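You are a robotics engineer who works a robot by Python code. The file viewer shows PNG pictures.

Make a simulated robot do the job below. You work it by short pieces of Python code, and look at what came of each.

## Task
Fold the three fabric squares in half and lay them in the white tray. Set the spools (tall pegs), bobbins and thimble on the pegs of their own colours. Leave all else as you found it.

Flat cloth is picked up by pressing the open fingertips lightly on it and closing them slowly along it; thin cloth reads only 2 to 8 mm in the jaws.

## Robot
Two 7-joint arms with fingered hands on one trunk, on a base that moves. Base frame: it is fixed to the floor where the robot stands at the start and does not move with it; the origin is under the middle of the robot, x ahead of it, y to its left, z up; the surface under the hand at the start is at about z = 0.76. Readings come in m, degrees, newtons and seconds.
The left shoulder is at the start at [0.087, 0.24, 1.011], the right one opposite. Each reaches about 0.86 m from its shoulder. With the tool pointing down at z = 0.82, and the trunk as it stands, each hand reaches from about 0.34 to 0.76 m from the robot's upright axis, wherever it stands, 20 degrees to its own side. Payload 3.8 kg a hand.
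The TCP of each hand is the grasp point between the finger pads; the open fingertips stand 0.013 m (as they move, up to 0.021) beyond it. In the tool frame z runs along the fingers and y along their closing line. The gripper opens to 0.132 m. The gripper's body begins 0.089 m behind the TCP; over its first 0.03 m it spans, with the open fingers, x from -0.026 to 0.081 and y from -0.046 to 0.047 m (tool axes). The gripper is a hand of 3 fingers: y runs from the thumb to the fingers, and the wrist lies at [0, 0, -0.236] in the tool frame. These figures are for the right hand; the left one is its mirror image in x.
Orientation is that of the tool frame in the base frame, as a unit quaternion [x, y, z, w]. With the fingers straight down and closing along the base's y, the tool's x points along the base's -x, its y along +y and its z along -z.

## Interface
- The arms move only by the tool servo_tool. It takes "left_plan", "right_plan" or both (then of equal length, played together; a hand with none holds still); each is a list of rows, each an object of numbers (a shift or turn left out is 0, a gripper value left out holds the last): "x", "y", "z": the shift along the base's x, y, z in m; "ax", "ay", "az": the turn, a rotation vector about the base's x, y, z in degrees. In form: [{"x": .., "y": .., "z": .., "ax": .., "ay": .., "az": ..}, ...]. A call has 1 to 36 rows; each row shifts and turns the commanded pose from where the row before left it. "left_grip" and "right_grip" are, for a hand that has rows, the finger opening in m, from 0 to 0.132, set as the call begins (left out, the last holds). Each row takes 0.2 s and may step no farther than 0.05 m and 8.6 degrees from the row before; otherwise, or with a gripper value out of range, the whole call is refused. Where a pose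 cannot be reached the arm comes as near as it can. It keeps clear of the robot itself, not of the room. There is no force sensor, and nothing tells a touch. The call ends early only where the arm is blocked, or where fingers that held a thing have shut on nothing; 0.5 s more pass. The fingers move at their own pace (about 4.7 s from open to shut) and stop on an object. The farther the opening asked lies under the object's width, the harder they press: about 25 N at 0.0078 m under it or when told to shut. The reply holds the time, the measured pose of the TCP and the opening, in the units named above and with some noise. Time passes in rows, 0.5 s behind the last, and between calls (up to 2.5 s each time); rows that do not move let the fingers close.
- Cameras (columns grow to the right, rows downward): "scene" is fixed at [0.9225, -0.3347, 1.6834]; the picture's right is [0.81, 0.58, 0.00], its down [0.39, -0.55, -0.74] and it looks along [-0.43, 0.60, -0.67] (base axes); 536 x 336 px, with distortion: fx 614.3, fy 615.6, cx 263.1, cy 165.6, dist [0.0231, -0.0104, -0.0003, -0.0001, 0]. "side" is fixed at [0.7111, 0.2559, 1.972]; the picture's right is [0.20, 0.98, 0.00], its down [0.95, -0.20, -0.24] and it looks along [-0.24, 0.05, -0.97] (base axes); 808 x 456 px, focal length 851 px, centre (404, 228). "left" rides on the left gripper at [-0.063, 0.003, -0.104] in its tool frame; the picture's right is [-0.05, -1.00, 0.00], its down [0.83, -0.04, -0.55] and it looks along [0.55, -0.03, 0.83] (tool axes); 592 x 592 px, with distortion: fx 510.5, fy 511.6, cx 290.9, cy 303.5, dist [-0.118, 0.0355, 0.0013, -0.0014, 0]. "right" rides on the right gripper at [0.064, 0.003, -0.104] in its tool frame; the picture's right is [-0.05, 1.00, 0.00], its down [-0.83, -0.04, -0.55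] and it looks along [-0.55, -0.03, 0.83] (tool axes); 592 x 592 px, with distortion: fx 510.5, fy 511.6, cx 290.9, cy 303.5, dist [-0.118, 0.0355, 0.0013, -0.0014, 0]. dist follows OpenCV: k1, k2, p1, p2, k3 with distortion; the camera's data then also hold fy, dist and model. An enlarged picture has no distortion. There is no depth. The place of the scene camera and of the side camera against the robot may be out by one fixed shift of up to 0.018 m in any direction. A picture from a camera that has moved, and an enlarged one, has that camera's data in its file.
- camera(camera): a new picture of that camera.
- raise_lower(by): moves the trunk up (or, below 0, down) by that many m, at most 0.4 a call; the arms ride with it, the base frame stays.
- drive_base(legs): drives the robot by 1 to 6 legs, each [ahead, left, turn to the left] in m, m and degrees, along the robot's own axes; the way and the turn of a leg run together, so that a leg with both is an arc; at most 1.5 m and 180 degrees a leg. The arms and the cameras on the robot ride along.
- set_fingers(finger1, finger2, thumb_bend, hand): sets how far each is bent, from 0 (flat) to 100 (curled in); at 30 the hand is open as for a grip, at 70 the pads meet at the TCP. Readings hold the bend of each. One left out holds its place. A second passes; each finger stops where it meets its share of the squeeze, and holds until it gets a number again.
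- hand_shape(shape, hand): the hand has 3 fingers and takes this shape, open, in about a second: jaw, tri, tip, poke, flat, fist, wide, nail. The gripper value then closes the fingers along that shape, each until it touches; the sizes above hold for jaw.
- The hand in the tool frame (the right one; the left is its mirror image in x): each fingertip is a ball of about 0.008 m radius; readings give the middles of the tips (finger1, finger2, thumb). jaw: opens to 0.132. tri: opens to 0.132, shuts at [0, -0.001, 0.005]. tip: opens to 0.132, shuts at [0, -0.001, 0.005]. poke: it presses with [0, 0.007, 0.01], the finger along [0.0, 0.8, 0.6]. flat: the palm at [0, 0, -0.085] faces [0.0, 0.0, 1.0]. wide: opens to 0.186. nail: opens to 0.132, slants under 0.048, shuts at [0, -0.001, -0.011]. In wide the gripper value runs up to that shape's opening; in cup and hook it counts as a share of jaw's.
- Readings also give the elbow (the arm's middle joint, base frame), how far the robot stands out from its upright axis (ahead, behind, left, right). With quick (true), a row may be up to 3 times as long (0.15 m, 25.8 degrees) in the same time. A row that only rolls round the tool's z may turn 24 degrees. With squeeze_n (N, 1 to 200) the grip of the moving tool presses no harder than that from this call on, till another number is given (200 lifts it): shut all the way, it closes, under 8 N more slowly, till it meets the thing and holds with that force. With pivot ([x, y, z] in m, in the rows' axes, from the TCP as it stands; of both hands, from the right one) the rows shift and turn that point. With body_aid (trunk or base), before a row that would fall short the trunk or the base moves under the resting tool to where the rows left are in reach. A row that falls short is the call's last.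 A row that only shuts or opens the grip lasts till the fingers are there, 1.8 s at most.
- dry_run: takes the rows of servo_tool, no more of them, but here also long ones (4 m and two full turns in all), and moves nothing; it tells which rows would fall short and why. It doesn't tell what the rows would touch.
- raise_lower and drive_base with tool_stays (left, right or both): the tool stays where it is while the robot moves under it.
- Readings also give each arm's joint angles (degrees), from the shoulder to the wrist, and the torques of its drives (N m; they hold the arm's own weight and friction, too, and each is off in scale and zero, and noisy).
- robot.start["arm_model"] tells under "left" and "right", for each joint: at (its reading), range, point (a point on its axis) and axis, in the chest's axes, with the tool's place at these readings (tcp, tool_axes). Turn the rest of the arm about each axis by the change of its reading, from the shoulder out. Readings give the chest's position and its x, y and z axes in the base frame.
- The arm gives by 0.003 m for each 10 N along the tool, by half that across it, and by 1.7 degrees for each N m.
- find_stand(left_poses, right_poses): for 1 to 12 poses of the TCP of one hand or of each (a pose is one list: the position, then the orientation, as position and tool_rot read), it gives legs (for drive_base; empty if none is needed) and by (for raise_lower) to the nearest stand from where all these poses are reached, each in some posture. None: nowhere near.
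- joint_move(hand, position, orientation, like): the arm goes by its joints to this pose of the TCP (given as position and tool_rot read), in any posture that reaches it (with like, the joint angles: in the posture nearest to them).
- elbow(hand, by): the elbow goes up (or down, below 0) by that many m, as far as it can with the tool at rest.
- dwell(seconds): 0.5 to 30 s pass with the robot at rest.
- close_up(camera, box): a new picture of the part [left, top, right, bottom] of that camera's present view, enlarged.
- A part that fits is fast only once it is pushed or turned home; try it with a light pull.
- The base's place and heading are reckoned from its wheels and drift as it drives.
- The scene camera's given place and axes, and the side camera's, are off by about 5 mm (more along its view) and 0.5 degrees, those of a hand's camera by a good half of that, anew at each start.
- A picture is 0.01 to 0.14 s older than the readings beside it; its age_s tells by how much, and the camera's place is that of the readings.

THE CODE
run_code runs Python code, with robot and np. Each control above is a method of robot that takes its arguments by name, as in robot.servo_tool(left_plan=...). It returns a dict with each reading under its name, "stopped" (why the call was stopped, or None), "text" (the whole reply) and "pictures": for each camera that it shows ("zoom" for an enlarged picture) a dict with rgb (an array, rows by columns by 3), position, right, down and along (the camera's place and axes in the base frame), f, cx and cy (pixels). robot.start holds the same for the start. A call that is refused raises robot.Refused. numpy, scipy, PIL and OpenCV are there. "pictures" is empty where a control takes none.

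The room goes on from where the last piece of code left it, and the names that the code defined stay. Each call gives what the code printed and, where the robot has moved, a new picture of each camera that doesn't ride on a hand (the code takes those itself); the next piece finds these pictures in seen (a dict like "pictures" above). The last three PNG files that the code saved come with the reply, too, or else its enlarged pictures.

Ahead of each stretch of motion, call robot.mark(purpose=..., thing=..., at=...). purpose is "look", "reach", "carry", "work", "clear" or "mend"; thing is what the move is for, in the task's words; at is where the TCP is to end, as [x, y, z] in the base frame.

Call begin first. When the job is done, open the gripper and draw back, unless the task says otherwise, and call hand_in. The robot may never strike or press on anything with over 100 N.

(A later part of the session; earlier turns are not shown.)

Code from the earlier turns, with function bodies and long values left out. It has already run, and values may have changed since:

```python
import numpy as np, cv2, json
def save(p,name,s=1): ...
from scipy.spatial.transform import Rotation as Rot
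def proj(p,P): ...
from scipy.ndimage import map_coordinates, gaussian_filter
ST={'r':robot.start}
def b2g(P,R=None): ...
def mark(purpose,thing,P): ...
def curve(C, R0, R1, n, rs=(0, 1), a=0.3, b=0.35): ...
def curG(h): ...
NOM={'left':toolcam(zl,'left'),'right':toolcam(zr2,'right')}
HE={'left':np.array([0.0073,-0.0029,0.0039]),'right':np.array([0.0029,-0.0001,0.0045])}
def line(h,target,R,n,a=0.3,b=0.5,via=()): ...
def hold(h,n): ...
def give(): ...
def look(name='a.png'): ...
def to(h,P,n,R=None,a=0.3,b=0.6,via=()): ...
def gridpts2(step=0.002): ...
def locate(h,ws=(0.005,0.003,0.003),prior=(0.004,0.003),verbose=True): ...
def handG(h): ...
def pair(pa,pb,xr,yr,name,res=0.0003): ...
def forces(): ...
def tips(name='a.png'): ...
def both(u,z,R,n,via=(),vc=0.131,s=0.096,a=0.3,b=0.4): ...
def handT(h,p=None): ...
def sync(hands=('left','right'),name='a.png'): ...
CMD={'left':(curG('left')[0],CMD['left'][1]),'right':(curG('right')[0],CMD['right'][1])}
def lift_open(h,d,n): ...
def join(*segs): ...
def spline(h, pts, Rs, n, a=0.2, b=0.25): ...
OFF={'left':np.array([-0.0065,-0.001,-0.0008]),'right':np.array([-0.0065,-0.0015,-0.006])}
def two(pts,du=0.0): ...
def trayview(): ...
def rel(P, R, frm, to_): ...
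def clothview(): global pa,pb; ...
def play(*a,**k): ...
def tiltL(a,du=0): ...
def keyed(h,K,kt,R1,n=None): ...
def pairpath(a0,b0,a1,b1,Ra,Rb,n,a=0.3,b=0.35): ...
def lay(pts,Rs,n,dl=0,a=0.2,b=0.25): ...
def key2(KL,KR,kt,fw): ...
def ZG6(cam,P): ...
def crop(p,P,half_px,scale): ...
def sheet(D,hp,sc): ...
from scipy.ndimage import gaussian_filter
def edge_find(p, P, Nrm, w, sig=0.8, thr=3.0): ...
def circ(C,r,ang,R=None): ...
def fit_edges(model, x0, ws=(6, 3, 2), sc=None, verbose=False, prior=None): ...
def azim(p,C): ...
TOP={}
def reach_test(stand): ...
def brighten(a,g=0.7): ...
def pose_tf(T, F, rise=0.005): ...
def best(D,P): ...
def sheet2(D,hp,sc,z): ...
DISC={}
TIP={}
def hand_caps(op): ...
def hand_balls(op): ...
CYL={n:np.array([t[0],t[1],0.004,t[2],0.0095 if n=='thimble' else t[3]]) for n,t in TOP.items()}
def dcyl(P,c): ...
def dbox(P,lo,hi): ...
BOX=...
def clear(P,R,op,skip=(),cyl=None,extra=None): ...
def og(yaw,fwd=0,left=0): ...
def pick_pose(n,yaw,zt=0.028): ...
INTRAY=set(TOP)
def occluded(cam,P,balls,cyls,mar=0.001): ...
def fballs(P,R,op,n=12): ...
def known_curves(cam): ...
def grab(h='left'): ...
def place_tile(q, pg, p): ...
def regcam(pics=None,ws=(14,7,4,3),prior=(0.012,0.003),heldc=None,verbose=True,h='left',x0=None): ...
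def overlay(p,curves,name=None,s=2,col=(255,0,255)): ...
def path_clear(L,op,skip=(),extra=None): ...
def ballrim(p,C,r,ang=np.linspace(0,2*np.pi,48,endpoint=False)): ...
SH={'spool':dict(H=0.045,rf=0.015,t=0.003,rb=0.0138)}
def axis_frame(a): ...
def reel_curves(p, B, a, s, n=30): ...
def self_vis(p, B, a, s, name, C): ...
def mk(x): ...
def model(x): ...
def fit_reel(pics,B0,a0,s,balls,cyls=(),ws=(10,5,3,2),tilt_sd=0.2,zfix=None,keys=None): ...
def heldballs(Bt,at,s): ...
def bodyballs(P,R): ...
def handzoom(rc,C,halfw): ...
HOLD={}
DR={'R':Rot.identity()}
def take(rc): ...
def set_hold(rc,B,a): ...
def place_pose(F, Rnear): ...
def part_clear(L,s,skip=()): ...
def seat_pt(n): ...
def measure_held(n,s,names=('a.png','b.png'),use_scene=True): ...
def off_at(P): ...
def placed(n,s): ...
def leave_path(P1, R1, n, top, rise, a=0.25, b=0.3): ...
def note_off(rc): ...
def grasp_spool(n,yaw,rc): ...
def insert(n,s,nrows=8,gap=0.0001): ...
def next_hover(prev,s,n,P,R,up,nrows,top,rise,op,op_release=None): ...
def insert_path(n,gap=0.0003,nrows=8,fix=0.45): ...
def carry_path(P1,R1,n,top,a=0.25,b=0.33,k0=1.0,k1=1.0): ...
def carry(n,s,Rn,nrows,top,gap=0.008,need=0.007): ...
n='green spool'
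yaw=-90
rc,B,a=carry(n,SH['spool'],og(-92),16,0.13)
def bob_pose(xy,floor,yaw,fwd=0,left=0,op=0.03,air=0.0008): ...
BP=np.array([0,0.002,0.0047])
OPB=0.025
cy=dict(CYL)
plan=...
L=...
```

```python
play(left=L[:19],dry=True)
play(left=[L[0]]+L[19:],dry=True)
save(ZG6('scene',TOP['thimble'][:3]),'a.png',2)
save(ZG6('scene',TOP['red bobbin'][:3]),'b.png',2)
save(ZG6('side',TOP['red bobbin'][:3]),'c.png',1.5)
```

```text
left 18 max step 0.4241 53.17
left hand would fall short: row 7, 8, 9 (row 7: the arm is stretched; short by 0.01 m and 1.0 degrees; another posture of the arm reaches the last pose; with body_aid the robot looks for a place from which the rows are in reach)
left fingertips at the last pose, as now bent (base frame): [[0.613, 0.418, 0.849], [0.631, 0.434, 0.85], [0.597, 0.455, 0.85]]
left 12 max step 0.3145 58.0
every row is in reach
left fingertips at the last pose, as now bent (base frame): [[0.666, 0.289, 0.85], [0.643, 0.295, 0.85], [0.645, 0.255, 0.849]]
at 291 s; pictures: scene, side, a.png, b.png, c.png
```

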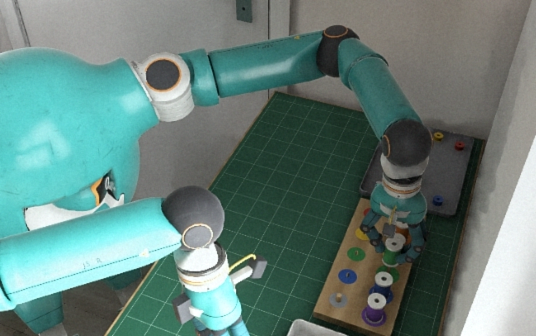

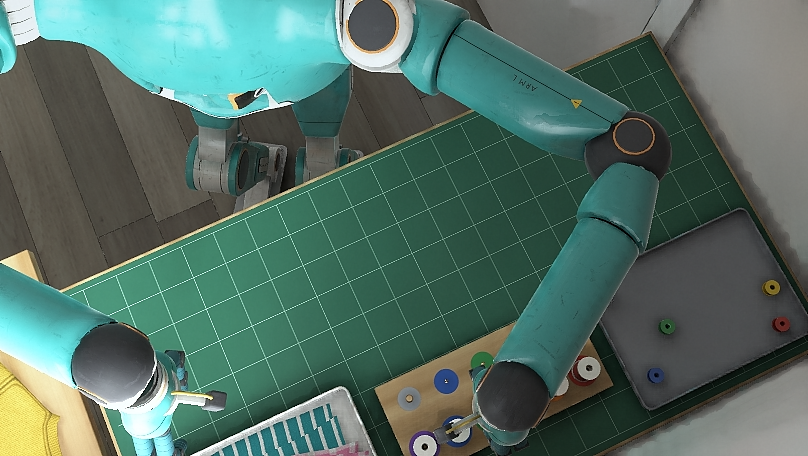

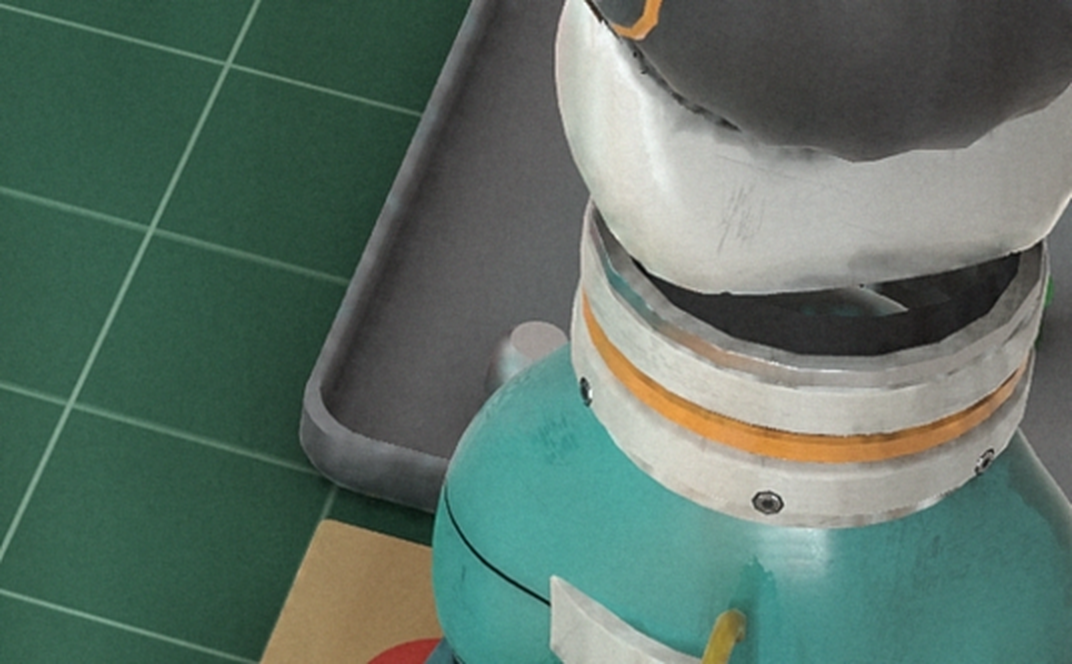

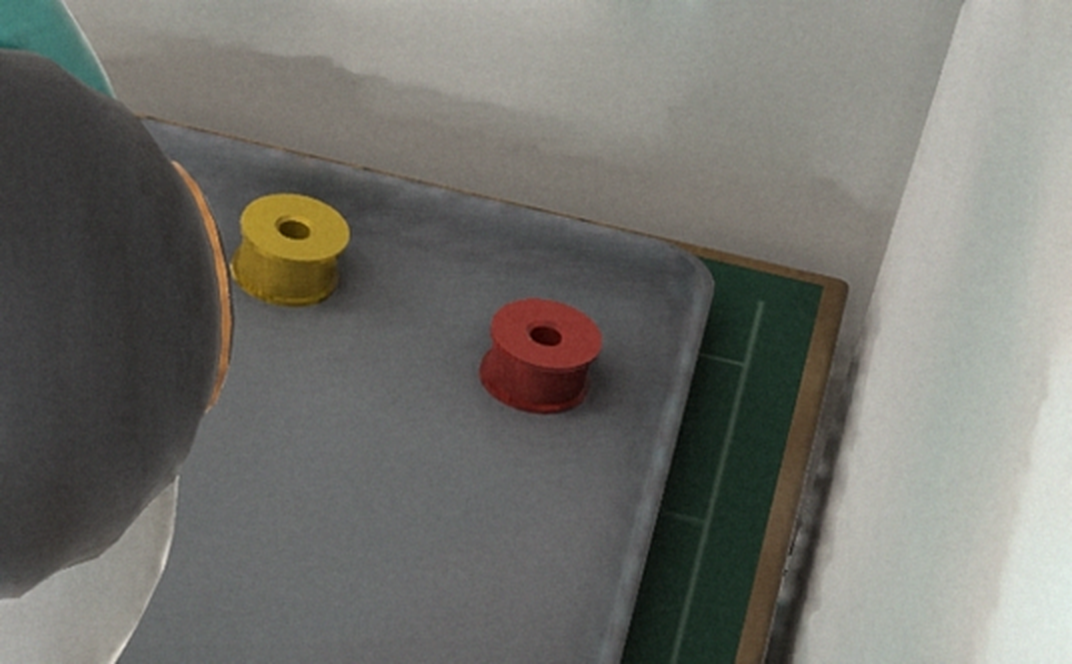

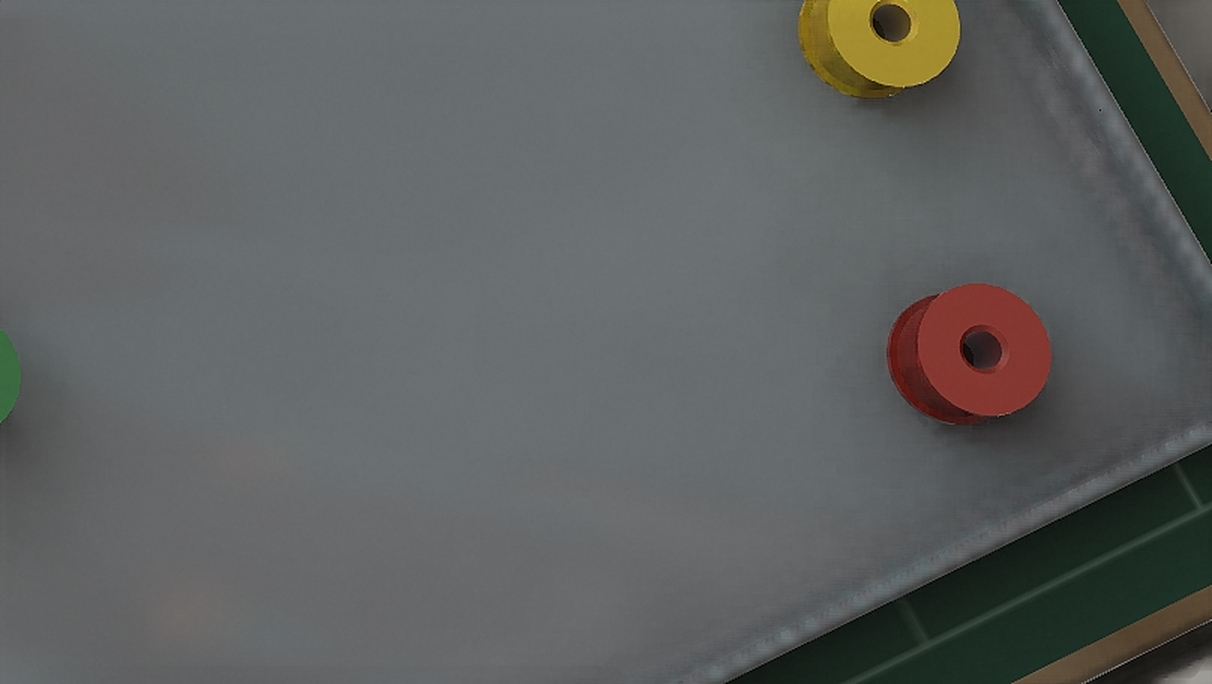

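```python
k='red bobbin'
for pk in ((-182,5,0),(-180,6,2.4),(-178,7,2.4),(-178,8,2.4),(-178,8,4),(-178,10,4)):
    P,R,hs=bob_pose(TOP[k][:2],0.004,*pk,op=OPB); o=off_at(P)
    print(pk,hs.round(4),clear(P,R,OPB,[k]),'wrist',(P-o+R.apply([0,0,-0.236])).round(3))
    play(left=[CMD['left'],(np.array([0.34,0.47,0.1]),og(-155)),(P+[0,0,0.05]-o,R),(P-o,R)],dry=True)
r=ST['r']; print(r['stands out'],r['trunk travel left (down, up)'],b2g(r['chest position']),r['chest axes'])
```

```text
(-182, 5, 0) [0.0106 0.0095 0.0116] (0.0041, 'rim far') wrist [0.448 0.888 0.256]
left 3 max step 0.4291 63.06
left hand would fall short: row 2, 3 (row 2: the arm is stretched; short by 0.009 m and 1.0 degrees; no clear posture reaches the last pose from here; it does with the base 0.071 m ahead and 0.071 to the left; it does with the tool turned by [12.0, -8.0, 1.0] degrees about the base axes; with body_aid the robot looks for a place from which the rows are in reach)
left fingertips at the last pose, as now bent (base frame): [[0.642, 0.788, 0.774], [0.665, 0.793, 0.776], [0.646, 0.828, 0.775]]
(-180, 6, 2.4) [0.0125 0.0095 0.012 ] (0.0035, 'rim far') wrist [0.444 0.878 0.257]
left 3 max step 0.4288 63.06
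every row is in reach
left fingertips at the last pose, as now bent (base frame): [[0.642, 0.788, 0.774], [0.666, 0.793, 0.777], [0.645, 0.827, 0.777]]
(-178, 7, 2.4) [0.0125 0.0095 0.0125] (0.003, 'rim far') wrist [0.439 0.878 0.256]
left 3 max step 0.4288 63.06
every row is in reach
left fingertips at the last pose, as now bent (base frame): [[0.643, 0.788, 0.774], [0.666, 0.794, 0.777], [0.645, 0.827, 0.777]]
(-178, 8, 2.4) [0.0127 0.0095 0.0129] (0.0032, 'rim far') wrist [0.435 0.878 0.256]
left 3 max step 0.4287 63.06
every row is in reach
left fingertips at the last pose, as now bent (base frame): [[0.643, 0.788, 0.774], [0.666, 0.794, 0.778], [0.645, 0.827, 0.777]]
(-178, 8, 4) [0.0139 0.0095 0.0129] (0.0031, 'rim far') wrist [0.435 0.872 0.256]
left 3 max step 0.4286 63.06
every row is in reach
left fingertips at the last pose, as now bent (base frame): [[0.643, 0.788, 0.774], [0.666, 0.794, 0.778], [0.644, 0.827, 0.778]]
(-178, 10, 4) [0.0142 0.0095 0.0137] (0.0035, 'rim far') wrist [0.426 0.872 0.256]
left 3 max step 0.4285 63.06
every row is in reach
left fingertips at the last pose, as now bent (base frame): [[0.643, 0.788, 0.774], [0.666, 0.794, 0.779], [0.644, 0.827, 0.778]]
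[0.63, 0.28, 0.59, 0.31] [-0.326, 0.155] [-0.2163  0.3351  0.2674] [[0.8209, -0.25, -0.5134], [0.2913, 0.9566, 0.0], [0.4911, -0.1495, 0.8582]]
at 291 s; pictures: scene, side
```

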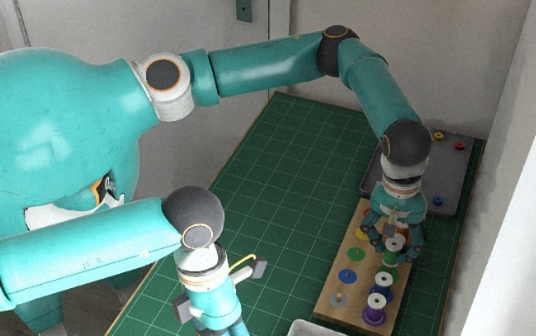

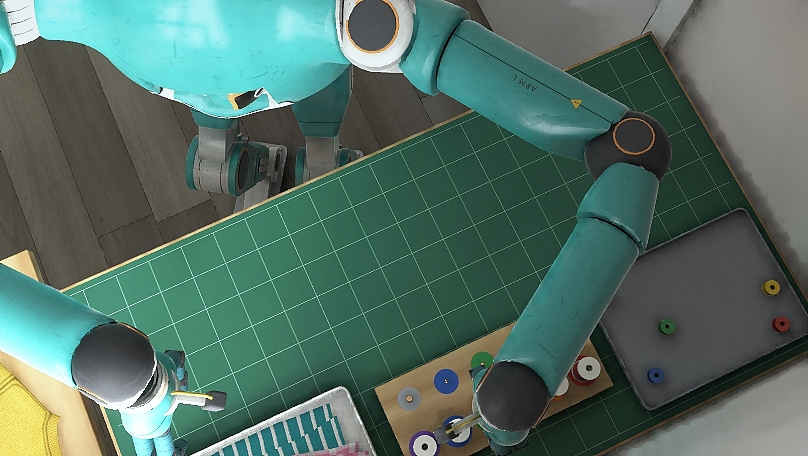

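```python
BIAS=np.array([0.0001,0.0,0])
assert insert(n,SH['spool'],gap=-0.0001)
prev=n; n='green bobbin'; pk=(-140,0,0); P,R,hs=bob_pose(TOP[n][:2],0.004,*pk,op=OPB)
rc=next_hover(prev,SH['spool'],n,P,R,0.022,15,0.115,0.045,0.039)
z=handzoom(rc,TOP[n][:3],0.02); save(z,'c.png',1.3)
```

```text
edges 246 med px 0.16 grid 0 med mm 0.00 rot [-0.78 -0.05  0.2 ] shift [-0.45  1.57  1.45] sd [0.1  0.04 0.08]
 true [0.4    0.4463 0.0493] OFF [-6.85 -0.9   0.34] rot true-cmd [-0.88 -0.31  0.03]
part foot [0.4029 0.4468 0.0209] tilt deg [-0.17 -0.07] n 257 med px 0.19 sd mm [0.02 0.03 0.04] deg [0.03 0.03]
in tool [0.0004 0.0016 0.0285] [ 0.0064  0.0404 -0.9992] slip mm [-0.03  0.   -0.05] | foot - seat mm [0.39 0.44 0.68]
seated True
clear (0.0052, 'green spool') (0.0173, 'board')
t 297.1 stopped None base [ -0.26    0.355 -30.48 ]
left G [0.4036 0.7311 0.0416] z [ 0.026 -0.031 -0.999] y [ 0.643 -0.765  0.04 ] open 0.0385 bend [58.0, 58.0, 59.0] elbowG [0.116 0.767 0.374] q [76.9, 119.3, -75.4, 82.0, 120.4, -66.7, -39.7]
right G [0.2504 0.0973 0.1871] z [ 0.149 -0.084 -0.985] y [ 0.853 -0.494  0.171] open 0.0494 bend [55.0, 55.0, 55.0] elbowG [-0.032 -0.047  0.382] q [137.0, 35.9, -79.3, 74.8, 98.5, -92.0, 68.6]
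edges 86 med px 0.08 grid 0 med mm 0.00 rot [-0.73 -0.12  0.03] shift [ 0.02  1.1  -0.2 ] sd [0.53 0.22 0.33]
 true [0.3974 0.7294 0.0398] OFF [-5.84 -1.97 -1.74] rot true-cmd [-0.66 -0.05  0.09]
at 297 s; pictures: scene, side, a.png, b.png, c.png
```

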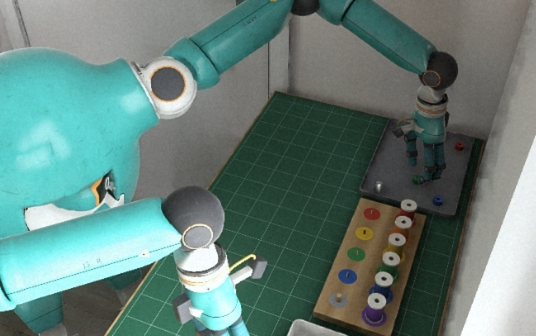

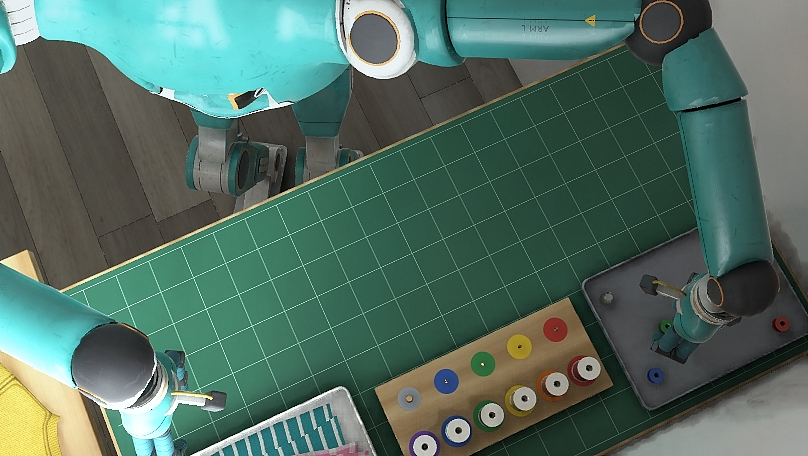

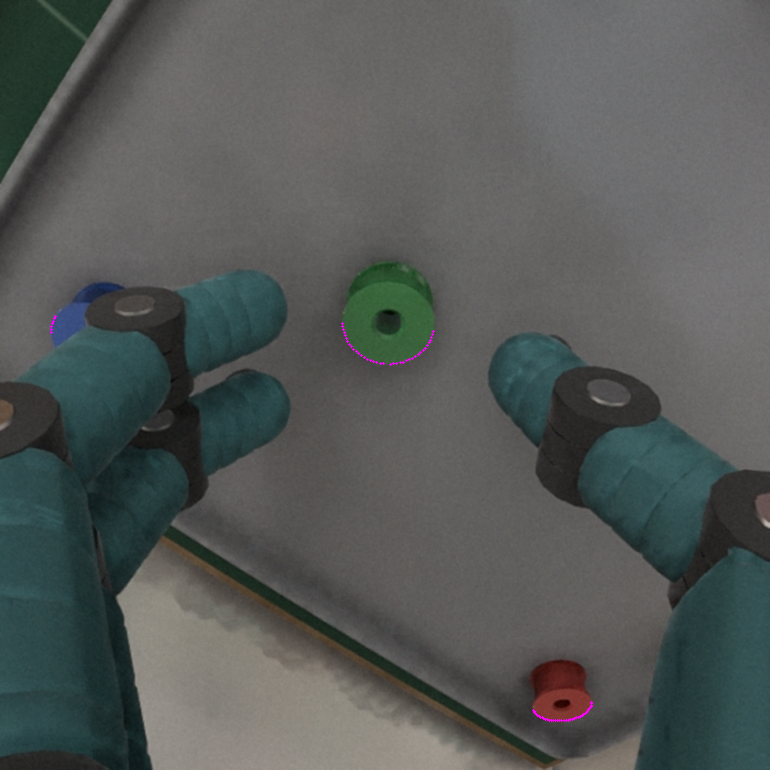

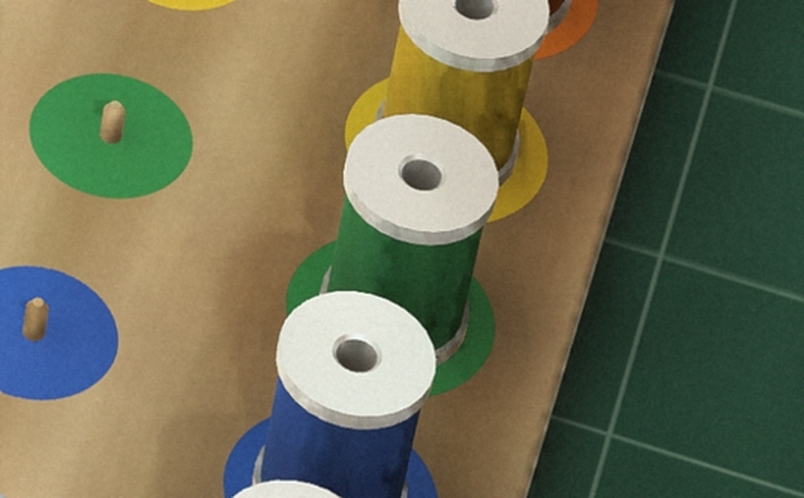

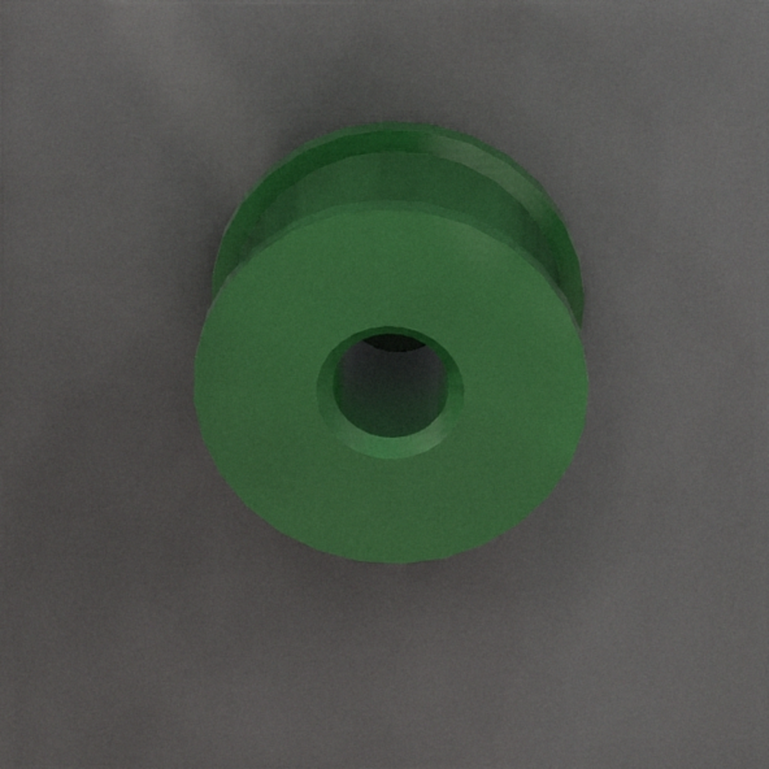

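```python
SH['bobbin']=dict(H=0.0117,rf=0.01025,t=0.001,rb=0.009,rc=0.00385,rh=0.00305,dc=0.0008)
_reel=reel_curves
def reel_curves(p,B,a,s,n=30):
    out=_reel(p,B,a,s,n)
    if 'rc' in s:
        M=axis_frame(a); c=M.T@(p['position']-B); az=np.arctan2(c[1],c[0]); cc=lambda z,r,ang: B+np.c_[r*np.cos(ang),r*np.sin(ang),z+0*ang]@M.T
        for k in ('under','join','side-1','side1'): out.pop(k)
        out['hole']=cc(s['H']-s['dc'],s['rh'],az+np.pi+np.linspace(-1.2,1.2,20))
    return out
_sv=self_vis
def self_vis(p,B,a,s,name,C): return np.ones(len(C),bool) if name=='hole' else _sv(p,B,a,s,name,C)
for k in ('blue bobbin','red bobbin'):
    pp=[ZG6('scene',TOP[k][:3]),ZG6('side',TOP[k][:3])]; B0=np.r_[TOP[k][:2],0.004]
    def model(x):
        s=dict(SH['bobbin'],H=x[3],rf=x[4]); return [(p,C) for p in pp for kk,C in reel_curves(p,x[:3],[0,0,1],s).items() if kk!='hole']
    x,med,nn,_=fit_edges(model,np.r_[B0,0.0117,0.01025],ws=(4,3,2)); print(k,(x*1000).round(2),round(med,2),nn)
B0=np.r_[TOP[n][:2],0.004]
def model(x):
    s=dict(SH['bobbin'],H=x[3],rh=x[4]); return [(z,C) for kk,C in reel_curves(z,x[:3],[0,0,1],s).items()]
x,med,nn,_=fit_edges(model,np.r_[B0,0.0117,0.00305],ws=(6,4,3)); print((x*1000).round(2),med,nn)
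B,a,cv=fit_reel([z],B0,[0,0,1],SH['bobbin'],None,ws=(10,6,4,3))
_=overlay(z,[C for p,C in cv],'a.png',s=1.3)
```

```text
blue bobbin [450.82 681.24   3.67  11.85  10.23] 0.1 180
red bobbin [462.81 875.12   3.94  11.66  10.24] 0.11 177
[398.07 727.95   4.42  11.73   3.02] 0.21163179221301515 108
part foot [0.3981 0.7279 0.0046] tilt deg [-0.4  -0.28] n 107 med px 0.20 sd mm [0.03 0.04 0.08] deg [0.18 0.19]
at 297 s; pictures: a.png
```

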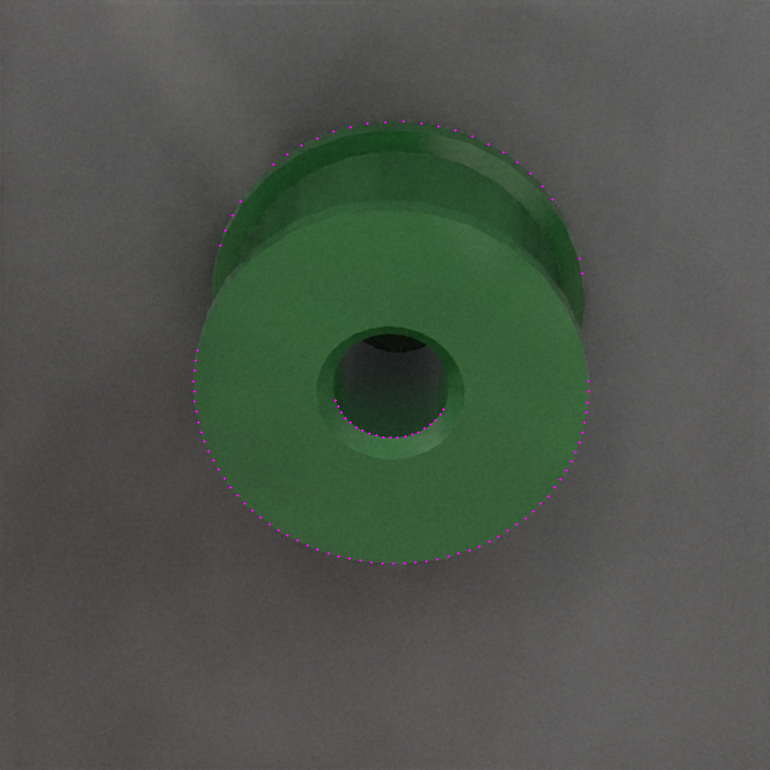

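```python
def see_part(n,s,rc):
    z=handzoom(rc,TOP[n][:3],0.02); fb=fballs(rc['P'],rc['R'],ST['r']['left_opening'])
    B,a,cv=fit_reel([z],np.r_[TOP[n][:2],0.004],[0,0,1],s,fb,ws=(14,8,5,3),tilt_sd=0.004); overlay(z,[C for p,C in cv],'c.png',s=1.2); return B
def measure_held(n,s,names=('a.png','b.png'),use_scene=None):
    small=s['H']<0.03
    if use_scene is None: use_scene=not small
    rc=regcam(heldc=heldballs(HOLD['B'],HOLD['a'],s)); B0=rc['P']+rc['R'].apply(HOLD['B']); a0=rc['R'].apply(HOLD['a'])
    z=handzoom(rc,B0+[0,0,s['H']*0.6],max(0.022,s['H']*0.8)); sc_=ZG6('scene',B0+[0,0,0.005])
    fb=fballs(rc['P'],rc['R'],ST['r']['left_opening'])
    B,a,cv=fit_reel([z,sc_] if use_scene else [z],B0,a0,s,fb,list(CYL.values()),ws=(22,12,6,4,3) if small else (10,5,3,2))
    overlay(z,[C for p,C in cv if p is z],names[0],s=1.3); overlay(sc_,[C for p,C in cv if p is sc_] if use_scene else [circ(B+a*s['H'],s['rf'],np.linspace(0,6.28,40))],names[1],s=1.6)
    old=HOLD['B'].copy(); take(rc); set_hold(rc,B,a)
    print('in tool',HOLD['B'].round(4),HOLD['a'].round(4),'slip mm',((HOLD['B']-old)*1000).round(2),'| foot - seat mm',((B-seat_pt(n))*1000).round(2))
    return rc,B,a
def grasp_small(n,s,pk,rc,B,air=0.0007,lg=None):
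    take(rc); note_off(rc); P,Rt,hs=bob_pose(B[:2],B[2],*pk,op=OPB,air=air); R=CMD['left'][1]
    L=line('left',P,R,4,a=0.35,b=0.6); print('clear',path_clear(L,OPB,[n]),path_clear(L,OPB),hs.round(4))
    r=play(left=L,lg=lg,quiet=True); assert not r['stopped']; print('give',give()['left'],r['left_opening'])
    r=play(left=hold('left',1),lg=0.0,squeeze_n=8,quiet=True); print('open',r['left_opening'],r['left_fingertips'])
    INTRAY.discard(n); CYL.pop(n); Rt=DR['R']*R
    HOLD['B']=Rt.inv().apply(B-P); HOLD['a']=Rt.inv().apply([0,0,1])
    return measure_held(n,s)
B=see_part(n,SH['bobbin'],rc)
rc,B,a=grasp_small(n,SH['bobbin'],pk,rc,B,lg=OPB)
```

```text
part foot [0.398  0.7279 0.0046] tilt deg [-0.29 -0.21] n 108 med px 0.20 sd mm [0.04 0.03 0.08] deg [0.19 0.19]
clear (0.0209, 'blue bobbin') (0.0039, 'green bobbin') [0.0097 0.0098 0.0098]
give [ 0.12 -0.2   0.52] 0.025
open 0.013 [[-0.0119, 0.0133, 0.005], [0.0119, 0.0142, 0.0044], [-0.0007, -0.0151, 0.0033]]
edges 40 med px 0.05 grid 0 med mm 0.00 rot [-0.31 -0.1   0.1 ] shift [-0.72 -0.16 -0.39] sd [2.14 2.08 1.67]
 true [0.3962 0.7287 0.0191] OFF [-6.22 -2.84 -1.56] rot true-cmd [-0.36 -0.06  0.16]
part foot [0.3987 0.7284 0.002 ] tilt deg [ 0.08 -3.57] n 74 med px 0.31 sd mm [0.05 0.08 0.13] deg [0.25 0.37]
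in tool [0.0017 0.0011 0.0172] [-0.0422  0.0956 -0.9945] slip mm [ 1.61 -0.37  2.72] | foot - seat mm [ 62.19 257.98 -18.2 ]
at 300 s; pictures: scene, side, c.png, a.png, b.png
```

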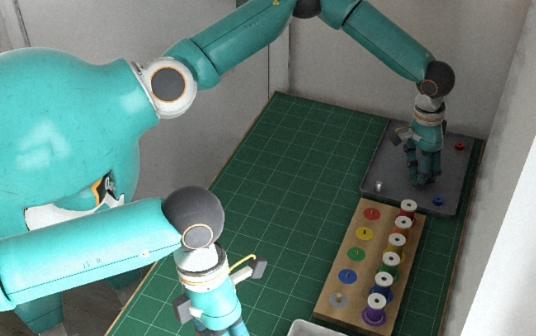

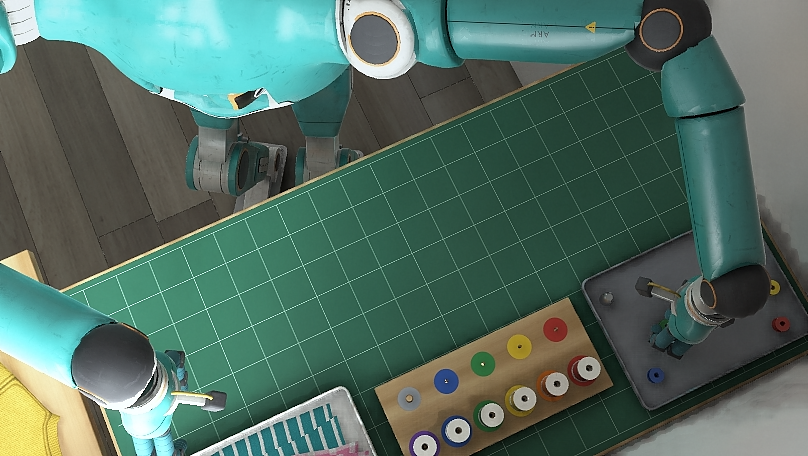

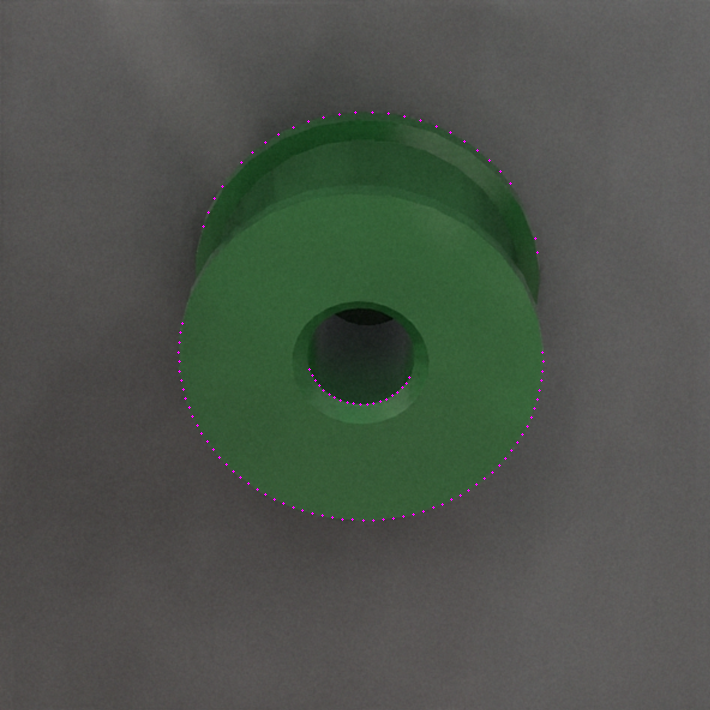

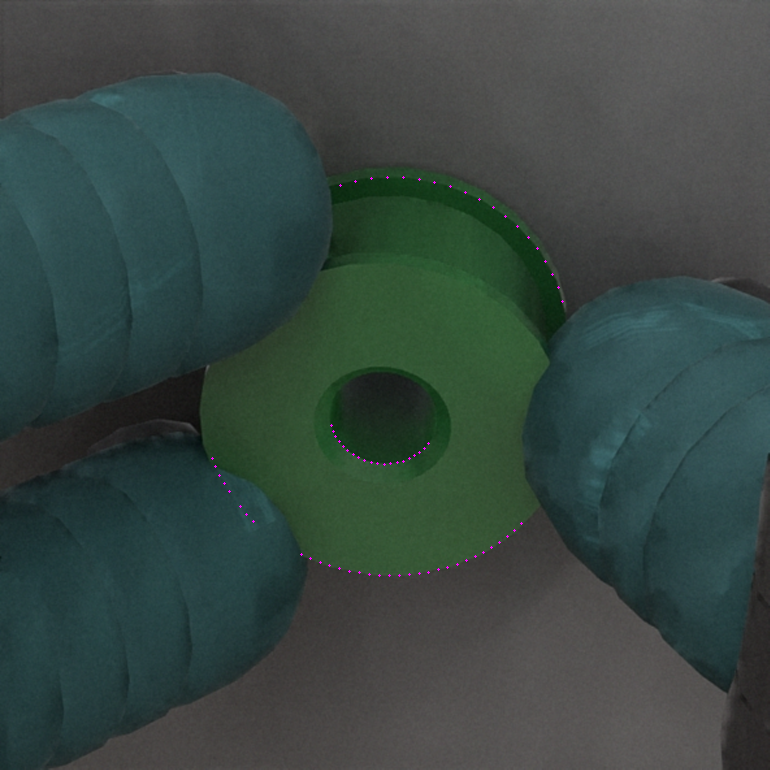

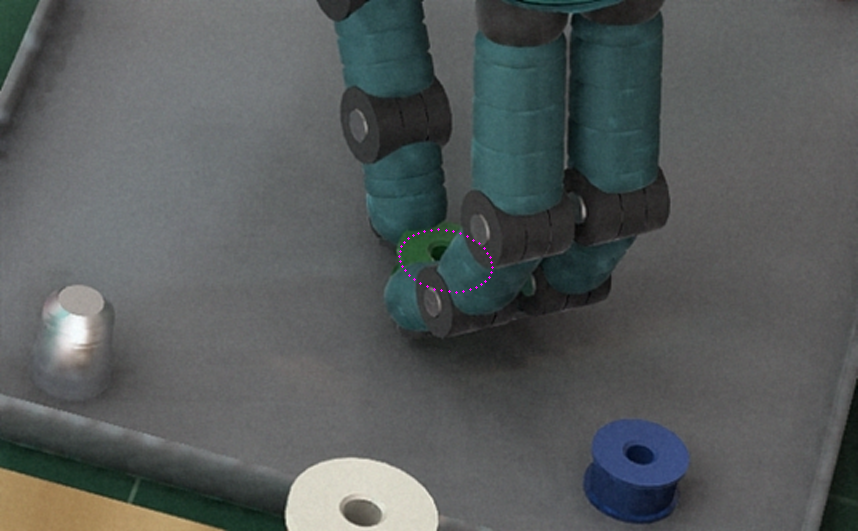

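```python
from scipy.optimize import minimize
from scipy.ndimage import binary_dilation, binary_opening
def bob_curves(p,B,a,s):
    M=axis_frame(a); c=M.T@(p['position']-B); az=np.arctan2(c[1],c[0]); D=np.hypot(c[0],c[1]); H,rf,t,rb=s['H'],s['rf'],s['t'],s['rb']
    cc=lambda z,r,ang: B+np.c_[r*np.cos(ang),r*np.sin(ang),z+0*ang]@M.T; l=lambda w,n: np.linspace(-w,w,n)
    return {'top':cc(H,rf,az+np.pi+l(1.75,90)),'topn':cc(H,rf,az+l(1.1,40)),'under':cc(H-t,rf,az+l(0.9,40)),'foot':cc(0,rf,az+l(1.25,60)),'lip':cc(t,rf,az+l(1.0,40)),'join':cc(t,rb,az+l(0.9,40)),
            'chamfer':cc(H,s['rc'],az+l(3.1,60)),'hole':cc(H-s['dc'],s['rh'],az+np.pi+l(1.5,30))}
def teal(p):
    if '_teal' not in p:
        h=cv2.cvtColor(cv2.GaussianBlur(p['rgb'],(0,0),1.5),cv2.COLOR_RGB2HSV).astype(float); m=(h[...,0]*2>168)&(h[...,0]*2<206)&(h[...,1]>60)
        p['_teal']=binary_dilation(binary_opening(m,iterations=4),iterations=6)
    return p['_teal']
def gradim(p,sig):
    k='_g%g'%sig
    if k not in p:
        f=np.log(p['rgb'].astype(float)+12); p[k]=(gaussian_filter(f,(sig,sig,0),order=(0,1,0))*sig,gaussian_filter(f,(sig,sig,0),order=(1,0,0))*sig)
    return p[k]
def score(p,curves,sig,masks=None,per=False):
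    gx,gy=gradim(p,sig); out={}
    for k,C in curves.items():
        uv=proj(p,C); t=np.gradient(uv,axis=0); t/=np.linalg.norm(t,axis=1,keepdims=True)+1e-12; co=[uv[:,1],uv[:,0]]
        g=np.stack([map_coordinates(gx[...,c],co,order=1,mode='nearest')*t[:,1]-map_coordinates(gy[...,c],co,order=1,mode='nearest')*t[:,0] for c in range(3)],1)
        g=np.linalg.norm(g,axis=1); g=np.sqrt(g+0.002)
        out[k]=(g*(masks[k] if masks else 1)).sum()
    return out if per else sum(out.values())
# shape from the free view
B0=np.array([0.39807,0.72795,0.0044])
def f(x,sig): 
    s=dict(SH['bobbin'],t=x[3]/1e3,rb=x[4]/1e3,rc=x[5]/1e3,rh=x[6]/1e3,dc=x[7]/1e3); return -score(z,bob_curves(z,B0+x[:3]/1e3,[0,0,1],s),sig)
x=np.array([0,0,0,1,9,3.85,3.05,0.8])
for sig in (2,1.2): x=minimize(f,x,args=(sig,),method='Nelder-Mead',options=dict(initial_simplex=np.vstack([x,x+np.eye(8)*0.15]),xatol=1e-3,fatol=1e-4,maxfev=2500)).x; print(x.round(2))
s=dict(SH['bobbin'],t=x[3]/1e3,rb=x[4]/1e3,rc=x[5]/1e3,rh=x[6]/1e3,dc=x[7]/1e3)
zz=dict(z); zz['rgb']=np.clip(z['rgb']*1.8,0,255).astype(np.uint8)
_=overlay(zz,[C[::2] for C in bob_curves(z,B0+x[:3]/1e3,[0,0,1],s).values()],'a.png',s=1.6)
```

```text
[0.   0.01 0.02 1.23 9.07 3.85 3.01 0.78]
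[-0.02 -0.01  0.08  1.26  9.07  3.85  3.01  0.78]
at 300 s; pictures: a.png
```

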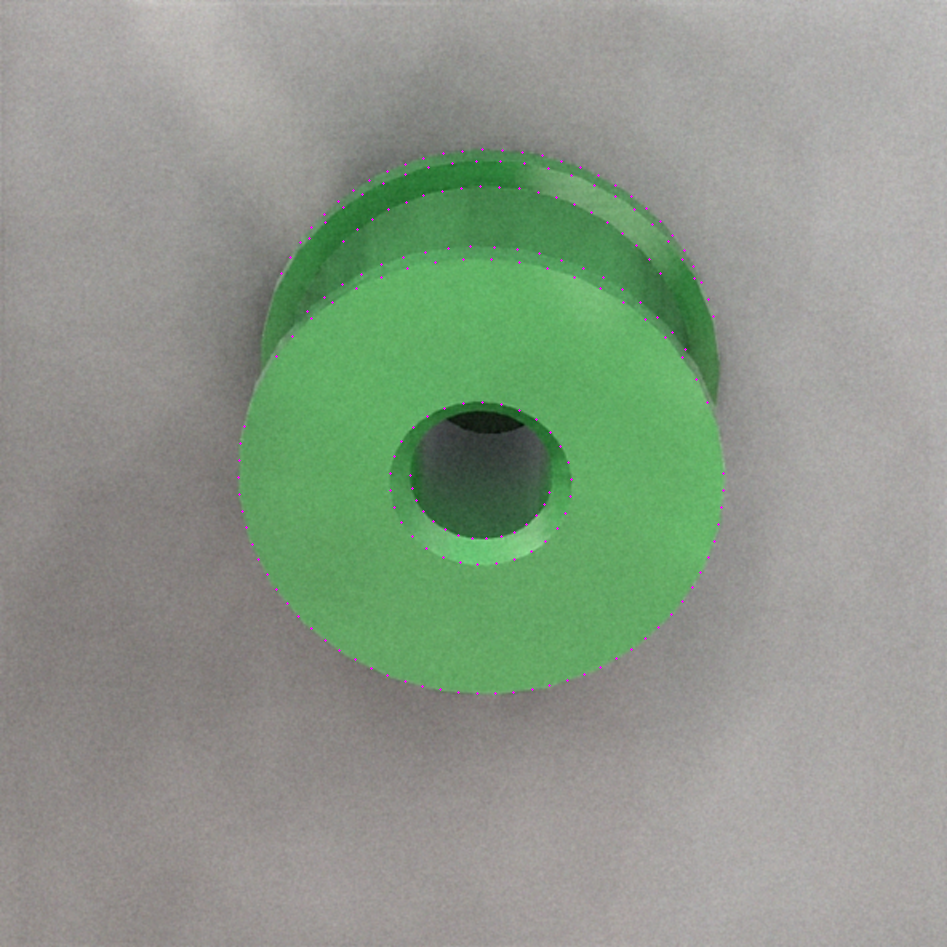

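```python
SH['bobbin'].update(t=0.00125,rb=0.00907,rc=0.00385,rh=0.00301,dc=0.0008)
def fit_dense(p,B0,a0,s,curves=bob_curves,starts=10,spread=(1.0,2.0),free_tilt=True,seed=0):
    T0=np.array(B0)+np.array(a0)*s['H']; rng=np.random.default_rng(seed); tl=teal(p)
    E=np.array([p['right'],p['down'],(T0-p['position'])/np.linalg.norm(T0-p['position'])])
    def pose(x):
        a=np.array([a0[0]/a0[2]+np.radians(x[3])*free_tilt,a0[1]/a0[2]+np.radians(x[4])*free_tilt,1]); a/=np.linalg.norm(a); return T0+(x[:3]/1e3)@E-a*s['H'],a
    def mk(x):
        m={}
        for k,C in curves(p,*pose(x),s).items():
            uv=np.round(proj(p,C)).astype(int).clip(0,591); m[k]=~tl[uv[:,1],uv[:,0]]
        return m
    def f(x,sig,m): return -score(p,curves(p,*pose(x),s),sig,m)
    # first a search across the picture, then all five values from several starts
    m=mk(np.zeros(5)); G_=[(f(np.array([i,j,0,0,0.]),3,m),i,j) for i in np.arange(-3,3.1,0.25)*spread[0] for j in np.arange(-3,3.1,0.25)*spread[0]]
    _,i,j=min(G_); xb=np.array([i,j,0,0,0.]); m=mk(xb); res=[]
    for k in range(starts):
        x=xb+(rng.normal(size=5)*[0.15,0.15,1.0,spread[1],spread[1]] if k else 0)
        for sig in (2,1.2):
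            so=minimize(f,x,args=(sig,m),method='Nelder-Mead',options=dict(initial_simplex=np.vstack([x,x+np.diag([0.12,0.12,0.6,1,1])*sig/2]),xatol=5e-3,fatol=1e-3,maxfev=350)); x=so.x
        res.append((so.fun,x))
    res.sort(key=lambda r:r[0]); print('  fits',[(round(r[0],1),r[1].round(2).tolist()) for r in res[:3]])
    B,a=pose(res[0][1]); print('part foot',B.round(4),'tilt deg',np.degrees(a[:2]).round(2))
    return B,a,[C[m[k]] for k,C in curves(p,B,a,s).items()]
def bright(p):
    q=dict(p); q['rgb']=np.clip(p['rgb']*(110/np.median(p['rgb'])),0,255).astype(np.uint8); return q
def pred_rc():
    # the hand camera's pose from the last fit carried along with the arm's readings
    pics=grab(); pg,ts,p=pics; P,R=curG('left'); Rt=LASTC['dR']*R; Pt=P+LASTC['d']; n_=NOM['left']; g=dict(pg); Rm=Rt.as_matrix()
    for k in ('right','down','along'): g[k]=Rm@n_[k]
    g['position']=Pt+Rm@(n_['position']-HE['left']); return dict(g=g,P=Pt,R=Rt,pics=pics,obs=[])
LASTC={}
def keepc(rc): P,R=curG('left'); LASTC.update(d=rc['P']-P,dR=rc['R']*R.inv())
def measure_small(n,s,reg=True,curves=bob_curves):
    rc=regcam(heldc=heldballs(HOLD['B'],HOLD['a'],s)) if reg else pred_rc()
    B0=rc['P']+rc['R'].apply(HOLD['B']); a0=rc['R'].apply(HOLD['a'])
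    z=handzoom(rc,B0+[0,0,s['H']*0.7],0.02); ST['z']=z
    B,a,cv=fit_dense(z,B0,a0,s,curves); overlay(bright(z),[C[::2] for C in cv],'a.png',s=1.4)
    sc_=ZG6('scene',B0+[0,0,0.005]); overlay(sc_,[circ(B+a*h,s['rf'],np.linspace(0,6.28,40)) for h in (0,s['H'])],'b.png',s=1.6)
    old=HOLD['B'].copy(); take(rc); keepc(rc); set_hold(rc,B,a)
    print('in tool',HOLD['B'].round(4),HOLD['a'].round(4),'slip mm',((HOLD['B']-old)*1000).round(2),'| foot - seat mm',((B-seat_pt(n))*1000).round(2))
    return rc,B,a
LASTC.update(d=np.array([0.3974,0.7294,0.0398])-np.array([0.4036,0.7311,0.0416]),dR=Rot.from_rotvec(np.radians([-0.73,-0.12,0.03])))
HOLD['B']=np.array([0,0.001,0.0146]); HOLD['a']=np.array([0,0.04,-0.9992])
import time; t0=time.time()
rc,B,a=measure_small(n,SH['bobbin'],reg=False); print(time.time()-t0)
```

```text
fits [(np.float64(-110.3), [-0.77, -0.33, -0.25, 1.35, -1.13]), (np.float64(-110.3), [-0.77, -0.33, -0.25, 1.34, -1.13]), (np.float64(-110.3), [-0.77, -0.33, -0.26, 1.35, -1.13])]
part foot [0.3975 0.7276 0.0051] tilt deg [ 1.2  -0.27]
in tool [-0.0004  0.0014  0.0146] [ 0.0053  0.0702 -0.9975] slip mm [-0.43  0.44 -0.05] | foot - seat mm [ 60.96 257.24 -15.05]
7.00641655921936
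at 300 s; pictures: a.png, b.png
```

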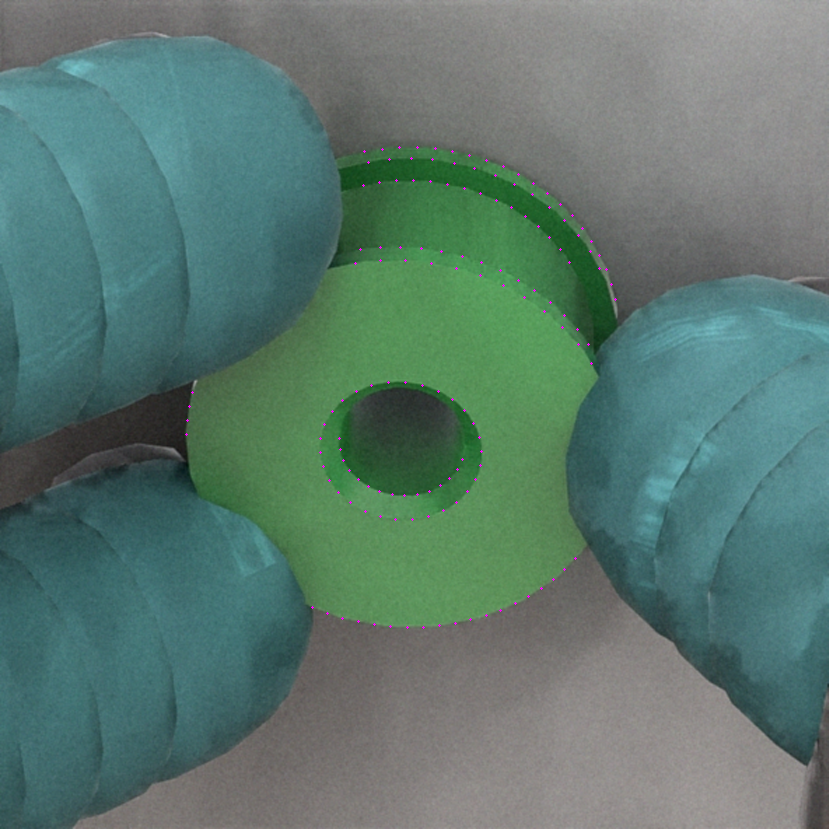

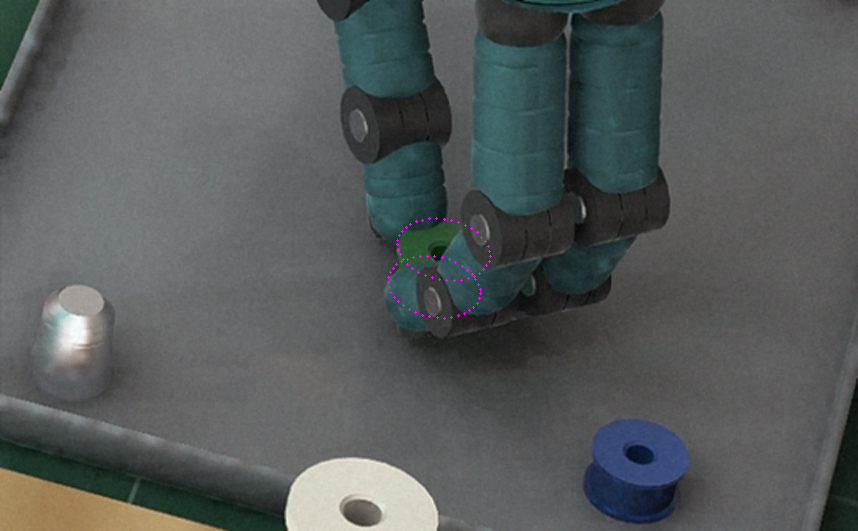

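```python
def carry_path(P1,R1,n,top,a=0.25,b=0.33,side=0.0,rs=(0.12,0.9)):
    p0,R0=CMD['left']; p1=np.array(P1)-OFF['left']; zt=top-OFF['left'][2]; d=(p1-p0)*[1,1,0]
    C=[p0,np.r_[p0[:2],p0[2]+(zt-p0[2])*0.8],np.r_[p0[:2],zt+0.012],np.r_[(p0+d*0.5)[:2]+[side,0],zt+0.012],np.r_[p1[:2]+[side*0.15,0],zt+0.012],np.r_[p1[:2],p1[2]+(zt-p1[2])*0.75],p1]
    return curve(C,R0,R1,n,rs=rs,a=a,b=b)
def steps(L): return max(np.linalg.norm(a[0]-b[0]) for a,b in zip(L[1:],L[:-1])).round(3),max(np.degrees((a[1]*b[1].inv()).magnitude()) for a,b in zip(L[1:],L[:-1])).round(1)
def carry_small(n,s,pl,nrows,top,side=-0.04,gap=0.0045,go=True,curves=bob_curves,rs=(0.12,0.9)):
    F=np.r_[DISC[n][:2],TIP[n][2]+gap]; P,R=place_pose(F,og(*pl)); o=off_at(P)
    L=carry_path(P-o+OFF['left'],R,nrows,top,side=side,rs=rs); op=ST['r']['left_opening']
    c1=path_clear(L,op,['peg '+n]); c2=part_clear(L,s,['peg '+n]); print('clear',c1,path_clear(L,op,['peg '+n]+list(BOX)),c2,'step',steps(L))
    if not go: play(left=L,dry=True); return L
    assert c1[0]>0.002 and c2[0]>0.005
    mark('carry',n,place_pose(seat_pt(n),og(*pl))[0]); r=play(left=L); OFF['left']=o
    out=measure_small(n,s,curves=curves); note_off(out[0]); return out
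pl=(-158,0,0)
rc,B,a=carry_small(n,SH['bobbin'],pl,13,0.088)
_=overlay(rc['g'],[o[1] for o in rc['obs']],'c.png',s=1.3)
```

```text
clear (0.0144, 'green spool') (0.0144, 'green spool') (0.0139, 'board') step (np.float64(0.032), np.float64(2.3))
t 302.8 stopped None base [ -0.26    0.355 -30.48 ]
left G [0.3435 0.4736 0.0497] z [ 0.032 -0.05  -0.998] y [ 0.371 -0.927  0.058] open 0.0127 bend [67.0, 67.0, 66.0] elbowG [0.174 0.732 0.332] q [83.9, 104.3, -56.9, 112.0, 99.7, -76.8, -5.8]
right G [0.2503 0.0974 0.1871] z [ 0.149 -0.084 -0.985] y [ 0.853 -0.494  0.171] open 0.0494 bend [55.0, 55.0, 55.0] elbowG [-0.032 -0.047  0.382] q [136.9, 35.9, -79.3, 74.8, 98.5, -91.9, 68.6]
edges 254 med px 0.23 grid 16 med mm 0.13 rot [-0.65  0.18  0.07] shift [ 0.73  1.34 -0.15] sd [0.09 0.09 0.07]
 true [0.3367 0.4726 0.0484] OFF [-6.51 -1.43 -1.23] rot true-cmd [-0.66  0.06  0.02]
  fits [(np.float64(-136.2), [-0.01, -0.04, 0.26, -0.36, -0.56]), (np.float64(-136.2), [-0.01, -0.04, 0.26, -0.36, -0.56]), (np.float64(-136.2), [-0.01, -0.04, 0.26, -0.36, -0.56])]
part foot [0.3374 0.4704 0.0337] tilt deg [-0.22 -0.68]
in tool [-0.0002  0.0014  0.0148] [-0.0042  0.0769 -0.997 ] slip mm [ 0.22 -0.08  0.23] | foot - seat mm [ 0.86 -0.02 13.52]
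at 303 s; pictures: scene, side, a.png, b.png, c.png
```

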